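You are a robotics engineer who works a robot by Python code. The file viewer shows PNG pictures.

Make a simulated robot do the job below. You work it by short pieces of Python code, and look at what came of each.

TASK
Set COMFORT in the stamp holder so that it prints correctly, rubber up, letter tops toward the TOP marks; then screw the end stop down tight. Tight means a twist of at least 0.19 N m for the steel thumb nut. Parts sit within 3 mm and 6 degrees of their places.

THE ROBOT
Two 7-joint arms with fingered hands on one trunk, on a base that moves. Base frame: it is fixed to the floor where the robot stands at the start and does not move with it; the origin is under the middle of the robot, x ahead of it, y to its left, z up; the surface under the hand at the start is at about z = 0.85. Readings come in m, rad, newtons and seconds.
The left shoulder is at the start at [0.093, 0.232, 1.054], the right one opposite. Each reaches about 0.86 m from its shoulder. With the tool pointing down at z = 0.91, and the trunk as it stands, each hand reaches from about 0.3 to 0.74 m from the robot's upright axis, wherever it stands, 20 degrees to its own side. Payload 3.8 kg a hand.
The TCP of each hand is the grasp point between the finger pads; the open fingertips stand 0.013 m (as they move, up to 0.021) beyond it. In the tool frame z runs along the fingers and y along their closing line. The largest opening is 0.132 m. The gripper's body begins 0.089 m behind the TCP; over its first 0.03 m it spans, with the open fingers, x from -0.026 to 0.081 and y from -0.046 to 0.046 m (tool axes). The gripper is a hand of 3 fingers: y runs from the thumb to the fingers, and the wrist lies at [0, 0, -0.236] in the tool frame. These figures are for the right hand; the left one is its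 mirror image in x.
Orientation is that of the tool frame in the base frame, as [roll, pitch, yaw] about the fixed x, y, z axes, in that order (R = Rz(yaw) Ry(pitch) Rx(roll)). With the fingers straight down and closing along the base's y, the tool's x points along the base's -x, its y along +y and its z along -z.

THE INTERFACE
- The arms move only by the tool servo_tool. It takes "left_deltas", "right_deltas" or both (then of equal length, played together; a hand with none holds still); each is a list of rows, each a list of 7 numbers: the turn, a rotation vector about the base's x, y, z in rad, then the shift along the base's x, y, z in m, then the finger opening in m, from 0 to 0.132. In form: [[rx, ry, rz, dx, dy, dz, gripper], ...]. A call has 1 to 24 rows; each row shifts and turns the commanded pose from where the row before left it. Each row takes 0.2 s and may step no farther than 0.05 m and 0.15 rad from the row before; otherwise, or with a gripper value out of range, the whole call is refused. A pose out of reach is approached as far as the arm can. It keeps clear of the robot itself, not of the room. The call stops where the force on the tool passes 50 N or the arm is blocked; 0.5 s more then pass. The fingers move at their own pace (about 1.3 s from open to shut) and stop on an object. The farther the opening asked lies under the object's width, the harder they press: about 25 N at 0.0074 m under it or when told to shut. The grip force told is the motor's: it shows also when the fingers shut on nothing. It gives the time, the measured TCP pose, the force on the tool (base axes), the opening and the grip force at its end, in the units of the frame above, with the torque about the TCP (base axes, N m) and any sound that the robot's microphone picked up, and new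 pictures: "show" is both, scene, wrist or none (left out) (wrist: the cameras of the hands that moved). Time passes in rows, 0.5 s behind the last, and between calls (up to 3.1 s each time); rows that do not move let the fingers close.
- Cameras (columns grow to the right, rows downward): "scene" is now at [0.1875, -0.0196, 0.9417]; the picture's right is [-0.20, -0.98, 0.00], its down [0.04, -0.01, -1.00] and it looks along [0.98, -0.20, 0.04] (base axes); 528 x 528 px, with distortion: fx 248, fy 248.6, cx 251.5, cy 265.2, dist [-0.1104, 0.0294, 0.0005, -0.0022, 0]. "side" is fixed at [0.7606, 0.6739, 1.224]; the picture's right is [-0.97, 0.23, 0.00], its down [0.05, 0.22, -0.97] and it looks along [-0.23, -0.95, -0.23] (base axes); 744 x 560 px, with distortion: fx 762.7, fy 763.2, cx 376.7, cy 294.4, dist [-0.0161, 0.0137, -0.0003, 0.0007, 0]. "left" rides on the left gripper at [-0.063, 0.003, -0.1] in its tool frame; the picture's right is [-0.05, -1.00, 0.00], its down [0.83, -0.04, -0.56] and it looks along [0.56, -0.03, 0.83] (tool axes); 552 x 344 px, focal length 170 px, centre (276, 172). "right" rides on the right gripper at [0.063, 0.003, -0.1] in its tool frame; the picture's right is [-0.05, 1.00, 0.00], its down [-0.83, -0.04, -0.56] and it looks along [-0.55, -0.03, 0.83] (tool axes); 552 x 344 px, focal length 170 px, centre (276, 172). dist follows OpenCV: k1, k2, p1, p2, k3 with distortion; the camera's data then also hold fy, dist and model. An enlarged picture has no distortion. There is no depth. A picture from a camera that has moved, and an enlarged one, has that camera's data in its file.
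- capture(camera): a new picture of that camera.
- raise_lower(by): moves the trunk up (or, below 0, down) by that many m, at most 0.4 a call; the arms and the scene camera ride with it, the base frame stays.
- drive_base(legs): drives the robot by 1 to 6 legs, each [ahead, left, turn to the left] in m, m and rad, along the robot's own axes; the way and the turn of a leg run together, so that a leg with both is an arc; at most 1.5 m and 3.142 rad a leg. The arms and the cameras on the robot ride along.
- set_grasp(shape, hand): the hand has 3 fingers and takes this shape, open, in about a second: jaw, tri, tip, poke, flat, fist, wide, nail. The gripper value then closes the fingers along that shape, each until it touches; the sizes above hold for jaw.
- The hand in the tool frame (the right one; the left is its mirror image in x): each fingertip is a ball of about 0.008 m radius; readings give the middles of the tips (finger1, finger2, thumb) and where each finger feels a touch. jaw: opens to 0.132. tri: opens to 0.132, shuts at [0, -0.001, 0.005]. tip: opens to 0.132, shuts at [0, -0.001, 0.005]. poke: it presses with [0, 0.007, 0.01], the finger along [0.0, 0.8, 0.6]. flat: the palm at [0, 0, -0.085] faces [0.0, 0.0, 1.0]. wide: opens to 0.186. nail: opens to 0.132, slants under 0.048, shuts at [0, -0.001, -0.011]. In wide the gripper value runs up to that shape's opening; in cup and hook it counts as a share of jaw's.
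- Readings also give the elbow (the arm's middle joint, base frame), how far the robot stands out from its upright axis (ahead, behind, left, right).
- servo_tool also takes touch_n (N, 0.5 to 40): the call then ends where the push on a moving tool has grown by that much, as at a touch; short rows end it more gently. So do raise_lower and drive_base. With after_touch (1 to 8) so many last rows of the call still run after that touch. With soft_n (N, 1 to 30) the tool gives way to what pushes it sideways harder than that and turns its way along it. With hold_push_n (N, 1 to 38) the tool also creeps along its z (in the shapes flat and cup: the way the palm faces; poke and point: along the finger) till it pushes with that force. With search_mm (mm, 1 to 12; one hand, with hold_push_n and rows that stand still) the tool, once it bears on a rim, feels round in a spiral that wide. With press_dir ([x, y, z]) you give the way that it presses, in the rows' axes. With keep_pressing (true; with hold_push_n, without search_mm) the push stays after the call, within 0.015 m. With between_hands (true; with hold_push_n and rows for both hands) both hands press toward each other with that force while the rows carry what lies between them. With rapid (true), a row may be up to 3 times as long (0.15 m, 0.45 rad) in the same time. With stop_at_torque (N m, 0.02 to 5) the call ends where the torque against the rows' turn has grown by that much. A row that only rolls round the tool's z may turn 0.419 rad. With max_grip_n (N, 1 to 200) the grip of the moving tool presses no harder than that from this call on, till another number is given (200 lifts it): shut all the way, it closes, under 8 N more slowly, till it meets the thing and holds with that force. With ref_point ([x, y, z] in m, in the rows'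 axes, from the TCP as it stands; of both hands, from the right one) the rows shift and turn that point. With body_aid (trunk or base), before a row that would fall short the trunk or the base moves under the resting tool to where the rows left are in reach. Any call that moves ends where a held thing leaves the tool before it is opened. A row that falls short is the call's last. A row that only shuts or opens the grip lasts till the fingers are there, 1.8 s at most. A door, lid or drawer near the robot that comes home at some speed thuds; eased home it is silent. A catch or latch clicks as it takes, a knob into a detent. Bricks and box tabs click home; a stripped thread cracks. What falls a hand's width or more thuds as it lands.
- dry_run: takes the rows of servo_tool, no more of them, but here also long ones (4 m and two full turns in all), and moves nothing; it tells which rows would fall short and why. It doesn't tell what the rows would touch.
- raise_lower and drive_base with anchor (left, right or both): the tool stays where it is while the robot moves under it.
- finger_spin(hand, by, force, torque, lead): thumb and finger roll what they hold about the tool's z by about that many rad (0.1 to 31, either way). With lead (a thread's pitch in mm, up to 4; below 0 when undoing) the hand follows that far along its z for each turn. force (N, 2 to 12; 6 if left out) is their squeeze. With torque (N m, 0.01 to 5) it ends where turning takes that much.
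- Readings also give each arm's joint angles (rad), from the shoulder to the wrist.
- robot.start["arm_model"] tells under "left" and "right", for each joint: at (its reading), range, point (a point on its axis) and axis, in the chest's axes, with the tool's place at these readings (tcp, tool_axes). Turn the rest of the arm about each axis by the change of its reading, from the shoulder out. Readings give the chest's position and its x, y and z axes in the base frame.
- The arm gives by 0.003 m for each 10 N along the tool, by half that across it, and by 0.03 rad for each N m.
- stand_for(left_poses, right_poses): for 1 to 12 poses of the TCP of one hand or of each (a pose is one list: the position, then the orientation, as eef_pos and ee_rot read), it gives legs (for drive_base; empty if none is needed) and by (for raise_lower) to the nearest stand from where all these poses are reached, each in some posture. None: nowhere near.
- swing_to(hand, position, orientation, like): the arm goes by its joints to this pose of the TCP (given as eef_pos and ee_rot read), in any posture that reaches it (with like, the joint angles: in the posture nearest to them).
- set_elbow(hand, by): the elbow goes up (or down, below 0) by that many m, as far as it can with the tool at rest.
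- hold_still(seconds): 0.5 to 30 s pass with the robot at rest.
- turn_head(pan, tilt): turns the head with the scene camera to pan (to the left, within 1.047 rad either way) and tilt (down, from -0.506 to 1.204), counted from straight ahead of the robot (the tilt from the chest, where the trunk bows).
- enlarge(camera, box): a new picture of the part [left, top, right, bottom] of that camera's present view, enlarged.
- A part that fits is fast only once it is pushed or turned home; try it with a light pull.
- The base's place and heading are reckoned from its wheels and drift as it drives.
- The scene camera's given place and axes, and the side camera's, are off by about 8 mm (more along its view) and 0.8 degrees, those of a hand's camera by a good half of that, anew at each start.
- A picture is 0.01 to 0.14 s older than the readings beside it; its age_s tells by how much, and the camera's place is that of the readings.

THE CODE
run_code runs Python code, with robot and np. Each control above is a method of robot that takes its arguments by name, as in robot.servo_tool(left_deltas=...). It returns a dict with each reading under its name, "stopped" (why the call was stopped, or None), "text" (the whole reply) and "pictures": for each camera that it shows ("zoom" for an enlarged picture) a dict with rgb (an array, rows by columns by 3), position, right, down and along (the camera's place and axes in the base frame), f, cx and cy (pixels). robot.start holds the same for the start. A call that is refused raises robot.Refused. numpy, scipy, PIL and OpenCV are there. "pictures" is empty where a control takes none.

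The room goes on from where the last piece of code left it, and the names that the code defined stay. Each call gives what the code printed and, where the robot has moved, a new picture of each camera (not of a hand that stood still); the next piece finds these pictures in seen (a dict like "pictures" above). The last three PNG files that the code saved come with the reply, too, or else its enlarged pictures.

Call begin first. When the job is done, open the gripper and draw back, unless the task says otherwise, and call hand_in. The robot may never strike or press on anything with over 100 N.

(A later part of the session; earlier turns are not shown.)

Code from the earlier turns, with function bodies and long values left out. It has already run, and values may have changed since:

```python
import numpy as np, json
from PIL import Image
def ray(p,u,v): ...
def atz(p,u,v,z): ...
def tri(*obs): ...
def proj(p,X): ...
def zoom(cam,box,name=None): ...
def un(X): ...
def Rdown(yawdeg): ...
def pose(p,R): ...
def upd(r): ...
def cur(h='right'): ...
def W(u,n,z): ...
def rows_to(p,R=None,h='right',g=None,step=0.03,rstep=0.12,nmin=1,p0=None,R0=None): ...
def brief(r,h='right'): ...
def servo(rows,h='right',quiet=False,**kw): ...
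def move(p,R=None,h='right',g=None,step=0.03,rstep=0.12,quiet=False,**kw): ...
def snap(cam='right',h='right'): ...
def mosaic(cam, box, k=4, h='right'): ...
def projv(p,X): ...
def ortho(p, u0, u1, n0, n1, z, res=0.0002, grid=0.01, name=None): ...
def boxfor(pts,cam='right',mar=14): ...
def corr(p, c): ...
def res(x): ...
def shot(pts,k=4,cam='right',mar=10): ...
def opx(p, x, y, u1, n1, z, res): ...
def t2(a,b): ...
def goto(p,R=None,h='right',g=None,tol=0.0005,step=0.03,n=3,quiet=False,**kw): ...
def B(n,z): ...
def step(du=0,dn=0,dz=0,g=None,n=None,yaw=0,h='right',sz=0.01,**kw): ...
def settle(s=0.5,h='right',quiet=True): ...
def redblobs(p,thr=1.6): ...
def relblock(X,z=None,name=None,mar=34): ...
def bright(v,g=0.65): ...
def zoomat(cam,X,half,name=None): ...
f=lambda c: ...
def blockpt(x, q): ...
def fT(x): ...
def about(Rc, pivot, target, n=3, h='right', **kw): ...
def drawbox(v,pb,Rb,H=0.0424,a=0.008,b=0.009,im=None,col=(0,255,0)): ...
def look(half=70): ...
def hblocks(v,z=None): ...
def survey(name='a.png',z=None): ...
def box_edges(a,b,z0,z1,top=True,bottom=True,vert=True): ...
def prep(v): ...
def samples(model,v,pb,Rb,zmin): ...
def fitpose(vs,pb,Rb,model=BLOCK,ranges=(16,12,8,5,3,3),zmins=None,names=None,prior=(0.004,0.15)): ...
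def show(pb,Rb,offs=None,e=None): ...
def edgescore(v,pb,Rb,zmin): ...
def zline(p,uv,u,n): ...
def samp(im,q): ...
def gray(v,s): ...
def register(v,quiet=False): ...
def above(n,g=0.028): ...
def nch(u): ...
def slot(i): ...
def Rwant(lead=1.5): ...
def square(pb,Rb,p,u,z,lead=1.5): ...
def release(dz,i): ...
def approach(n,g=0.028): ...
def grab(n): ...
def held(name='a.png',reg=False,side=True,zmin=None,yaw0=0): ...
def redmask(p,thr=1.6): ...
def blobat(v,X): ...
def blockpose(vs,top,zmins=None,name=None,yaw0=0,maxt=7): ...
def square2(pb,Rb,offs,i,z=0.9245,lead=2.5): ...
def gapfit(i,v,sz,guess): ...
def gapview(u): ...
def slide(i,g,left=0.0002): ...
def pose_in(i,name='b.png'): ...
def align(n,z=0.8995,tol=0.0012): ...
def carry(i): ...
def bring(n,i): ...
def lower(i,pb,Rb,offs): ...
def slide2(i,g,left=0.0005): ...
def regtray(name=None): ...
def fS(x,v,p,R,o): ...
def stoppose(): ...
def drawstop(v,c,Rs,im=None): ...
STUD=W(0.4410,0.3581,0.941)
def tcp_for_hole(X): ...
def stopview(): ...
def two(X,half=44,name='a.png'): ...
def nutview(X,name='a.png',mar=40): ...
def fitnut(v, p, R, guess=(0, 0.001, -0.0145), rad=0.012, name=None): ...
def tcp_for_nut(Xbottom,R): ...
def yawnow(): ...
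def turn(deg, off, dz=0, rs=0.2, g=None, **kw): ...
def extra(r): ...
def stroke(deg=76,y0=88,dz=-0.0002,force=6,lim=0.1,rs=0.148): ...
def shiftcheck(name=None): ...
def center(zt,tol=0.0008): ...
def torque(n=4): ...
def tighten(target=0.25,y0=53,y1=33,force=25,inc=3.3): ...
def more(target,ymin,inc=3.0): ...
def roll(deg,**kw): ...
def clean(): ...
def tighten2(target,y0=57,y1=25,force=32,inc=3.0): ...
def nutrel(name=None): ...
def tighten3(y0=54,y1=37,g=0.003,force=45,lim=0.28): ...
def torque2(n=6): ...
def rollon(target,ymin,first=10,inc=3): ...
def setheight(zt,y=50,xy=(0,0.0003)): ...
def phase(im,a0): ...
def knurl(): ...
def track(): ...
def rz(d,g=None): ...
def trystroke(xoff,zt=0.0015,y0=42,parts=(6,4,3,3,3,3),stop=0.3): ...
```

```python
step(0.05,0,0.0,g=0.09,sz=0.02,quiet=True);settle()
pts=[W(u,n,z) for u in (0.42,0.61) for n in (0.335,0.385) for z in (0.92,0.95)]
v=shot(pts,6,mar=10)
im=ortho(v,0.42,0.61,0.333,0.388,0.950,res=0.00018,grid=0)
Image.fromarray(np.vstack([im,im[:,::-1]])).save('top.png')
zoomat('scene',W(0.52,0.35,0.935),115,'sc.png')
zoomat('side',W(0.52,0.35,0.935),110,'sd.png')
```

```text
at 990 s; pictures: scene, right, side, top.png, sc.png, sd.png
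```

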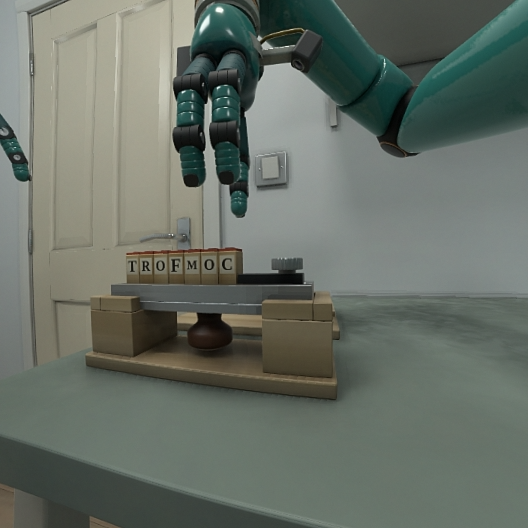

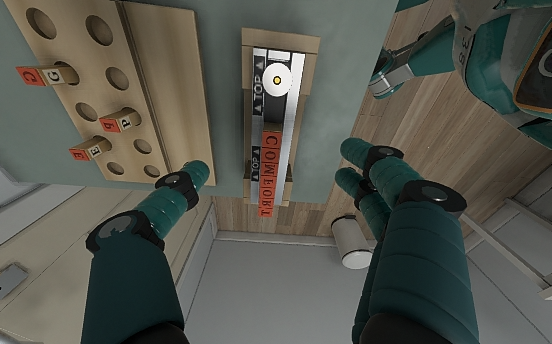

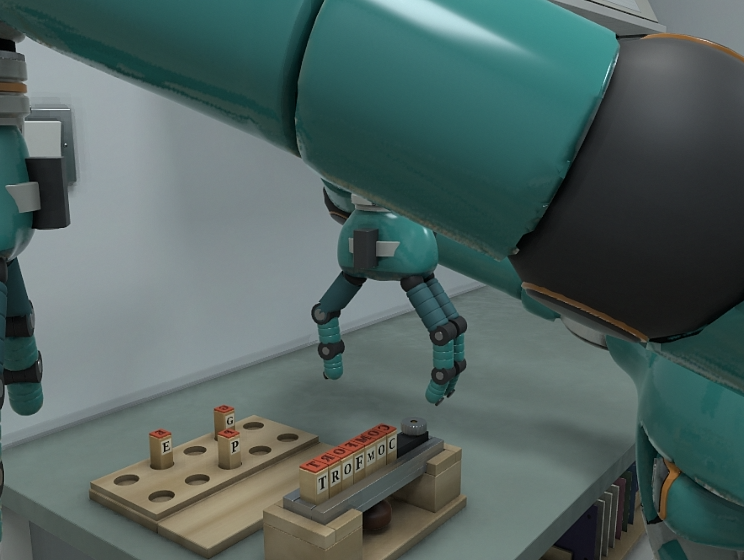

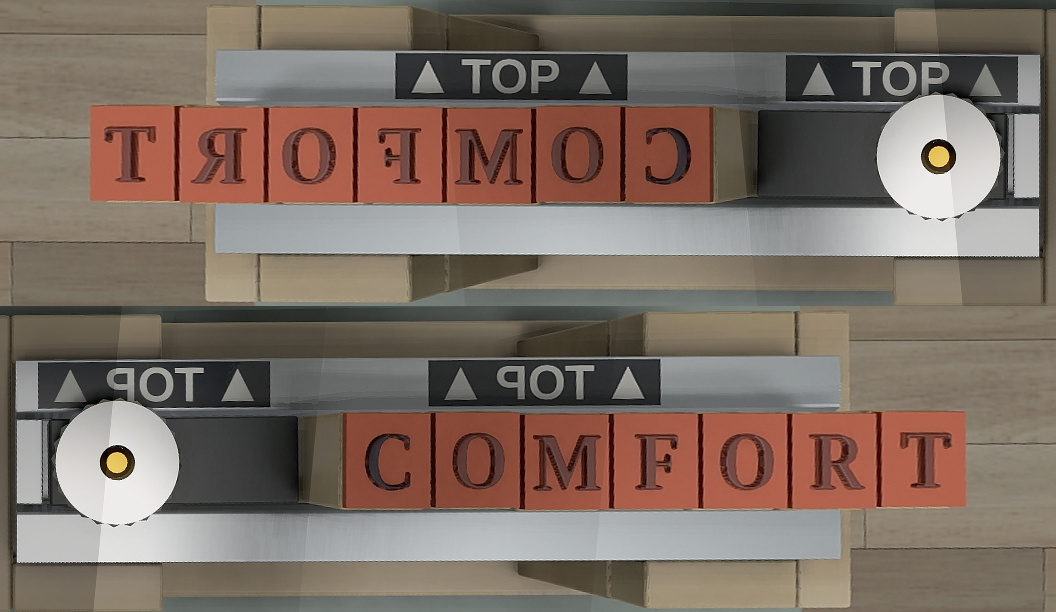

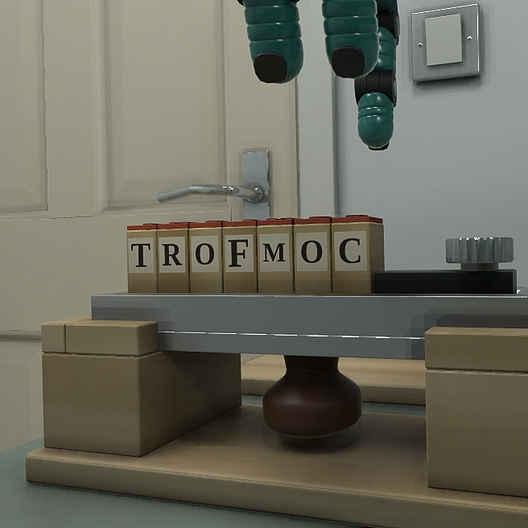

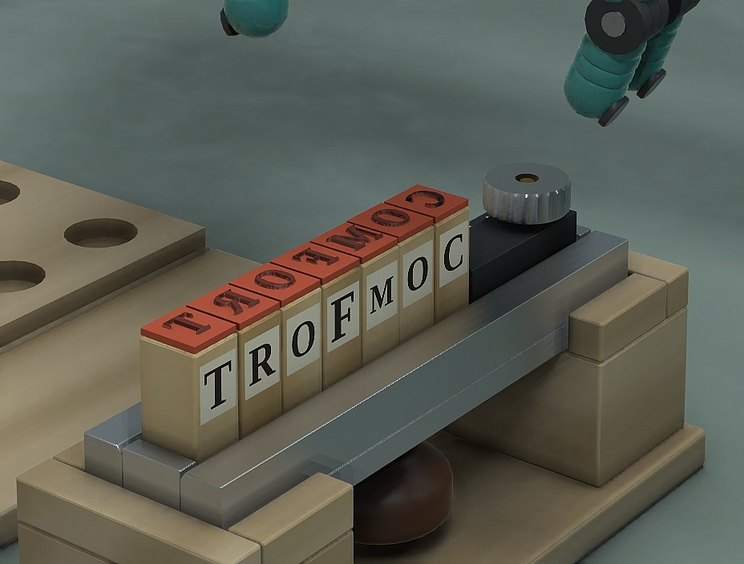

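```python
step(0,0,0.05,g=0.12,sz=0.02,touch_n=4)
step(-0.03,0.10,0.0,g=0.12,sz=0.02,touch_n=4)
settle()
print(shiftcheck())
zoomat('side',W(0.52,0.40,0.92),200,'sd.png')
```

```text
t=992.0 right un=[0.4919 0.3582 1.0519] dR=[ 0.55 -0.18  8.79] F=[-0.3 -0.4 -0.1] T=[-0.042  0.004  0.   ] w=0.121 gf=0.0 stop=None
t=996.6 right un=[0.4608 0.4595 1.0516] dR=[ 0.55 -0.18  8.79] F=[-0.3  0.5  0.1] T=[-0.014  0.001  0.04 ] w=0.121 gf=0.1 stop=None
['stand_far (-0.07,-0.07)mm c=0.93', 'stand_near (-0.00,-0.00)mm c=0.99', 'holder_near (-0.70,-0.20)mm c=0.91']
None
at 997 s; pictures: scene, right, side, sd.png
```

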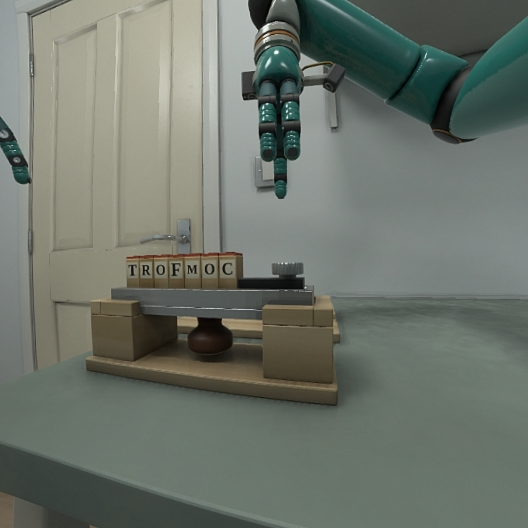

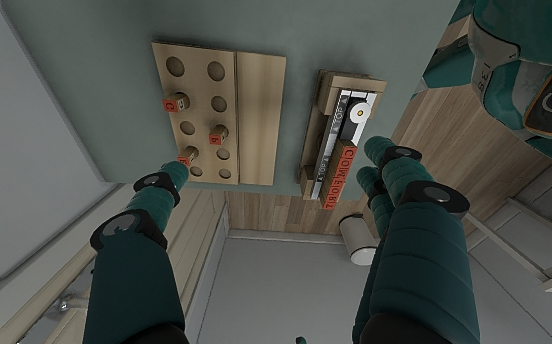

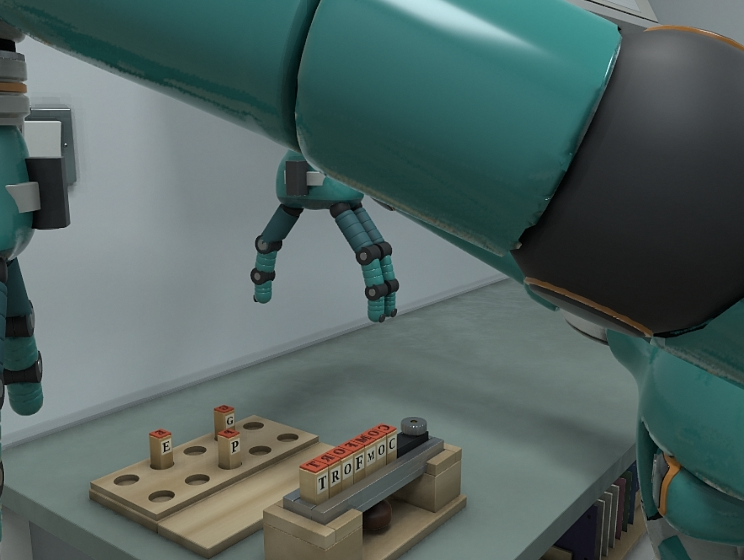

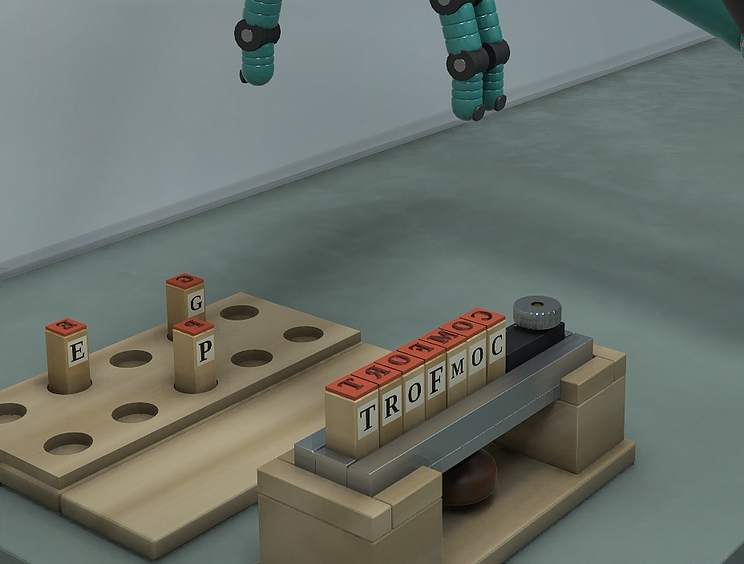

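Request:
hand_in()

```text
Handed in.
```

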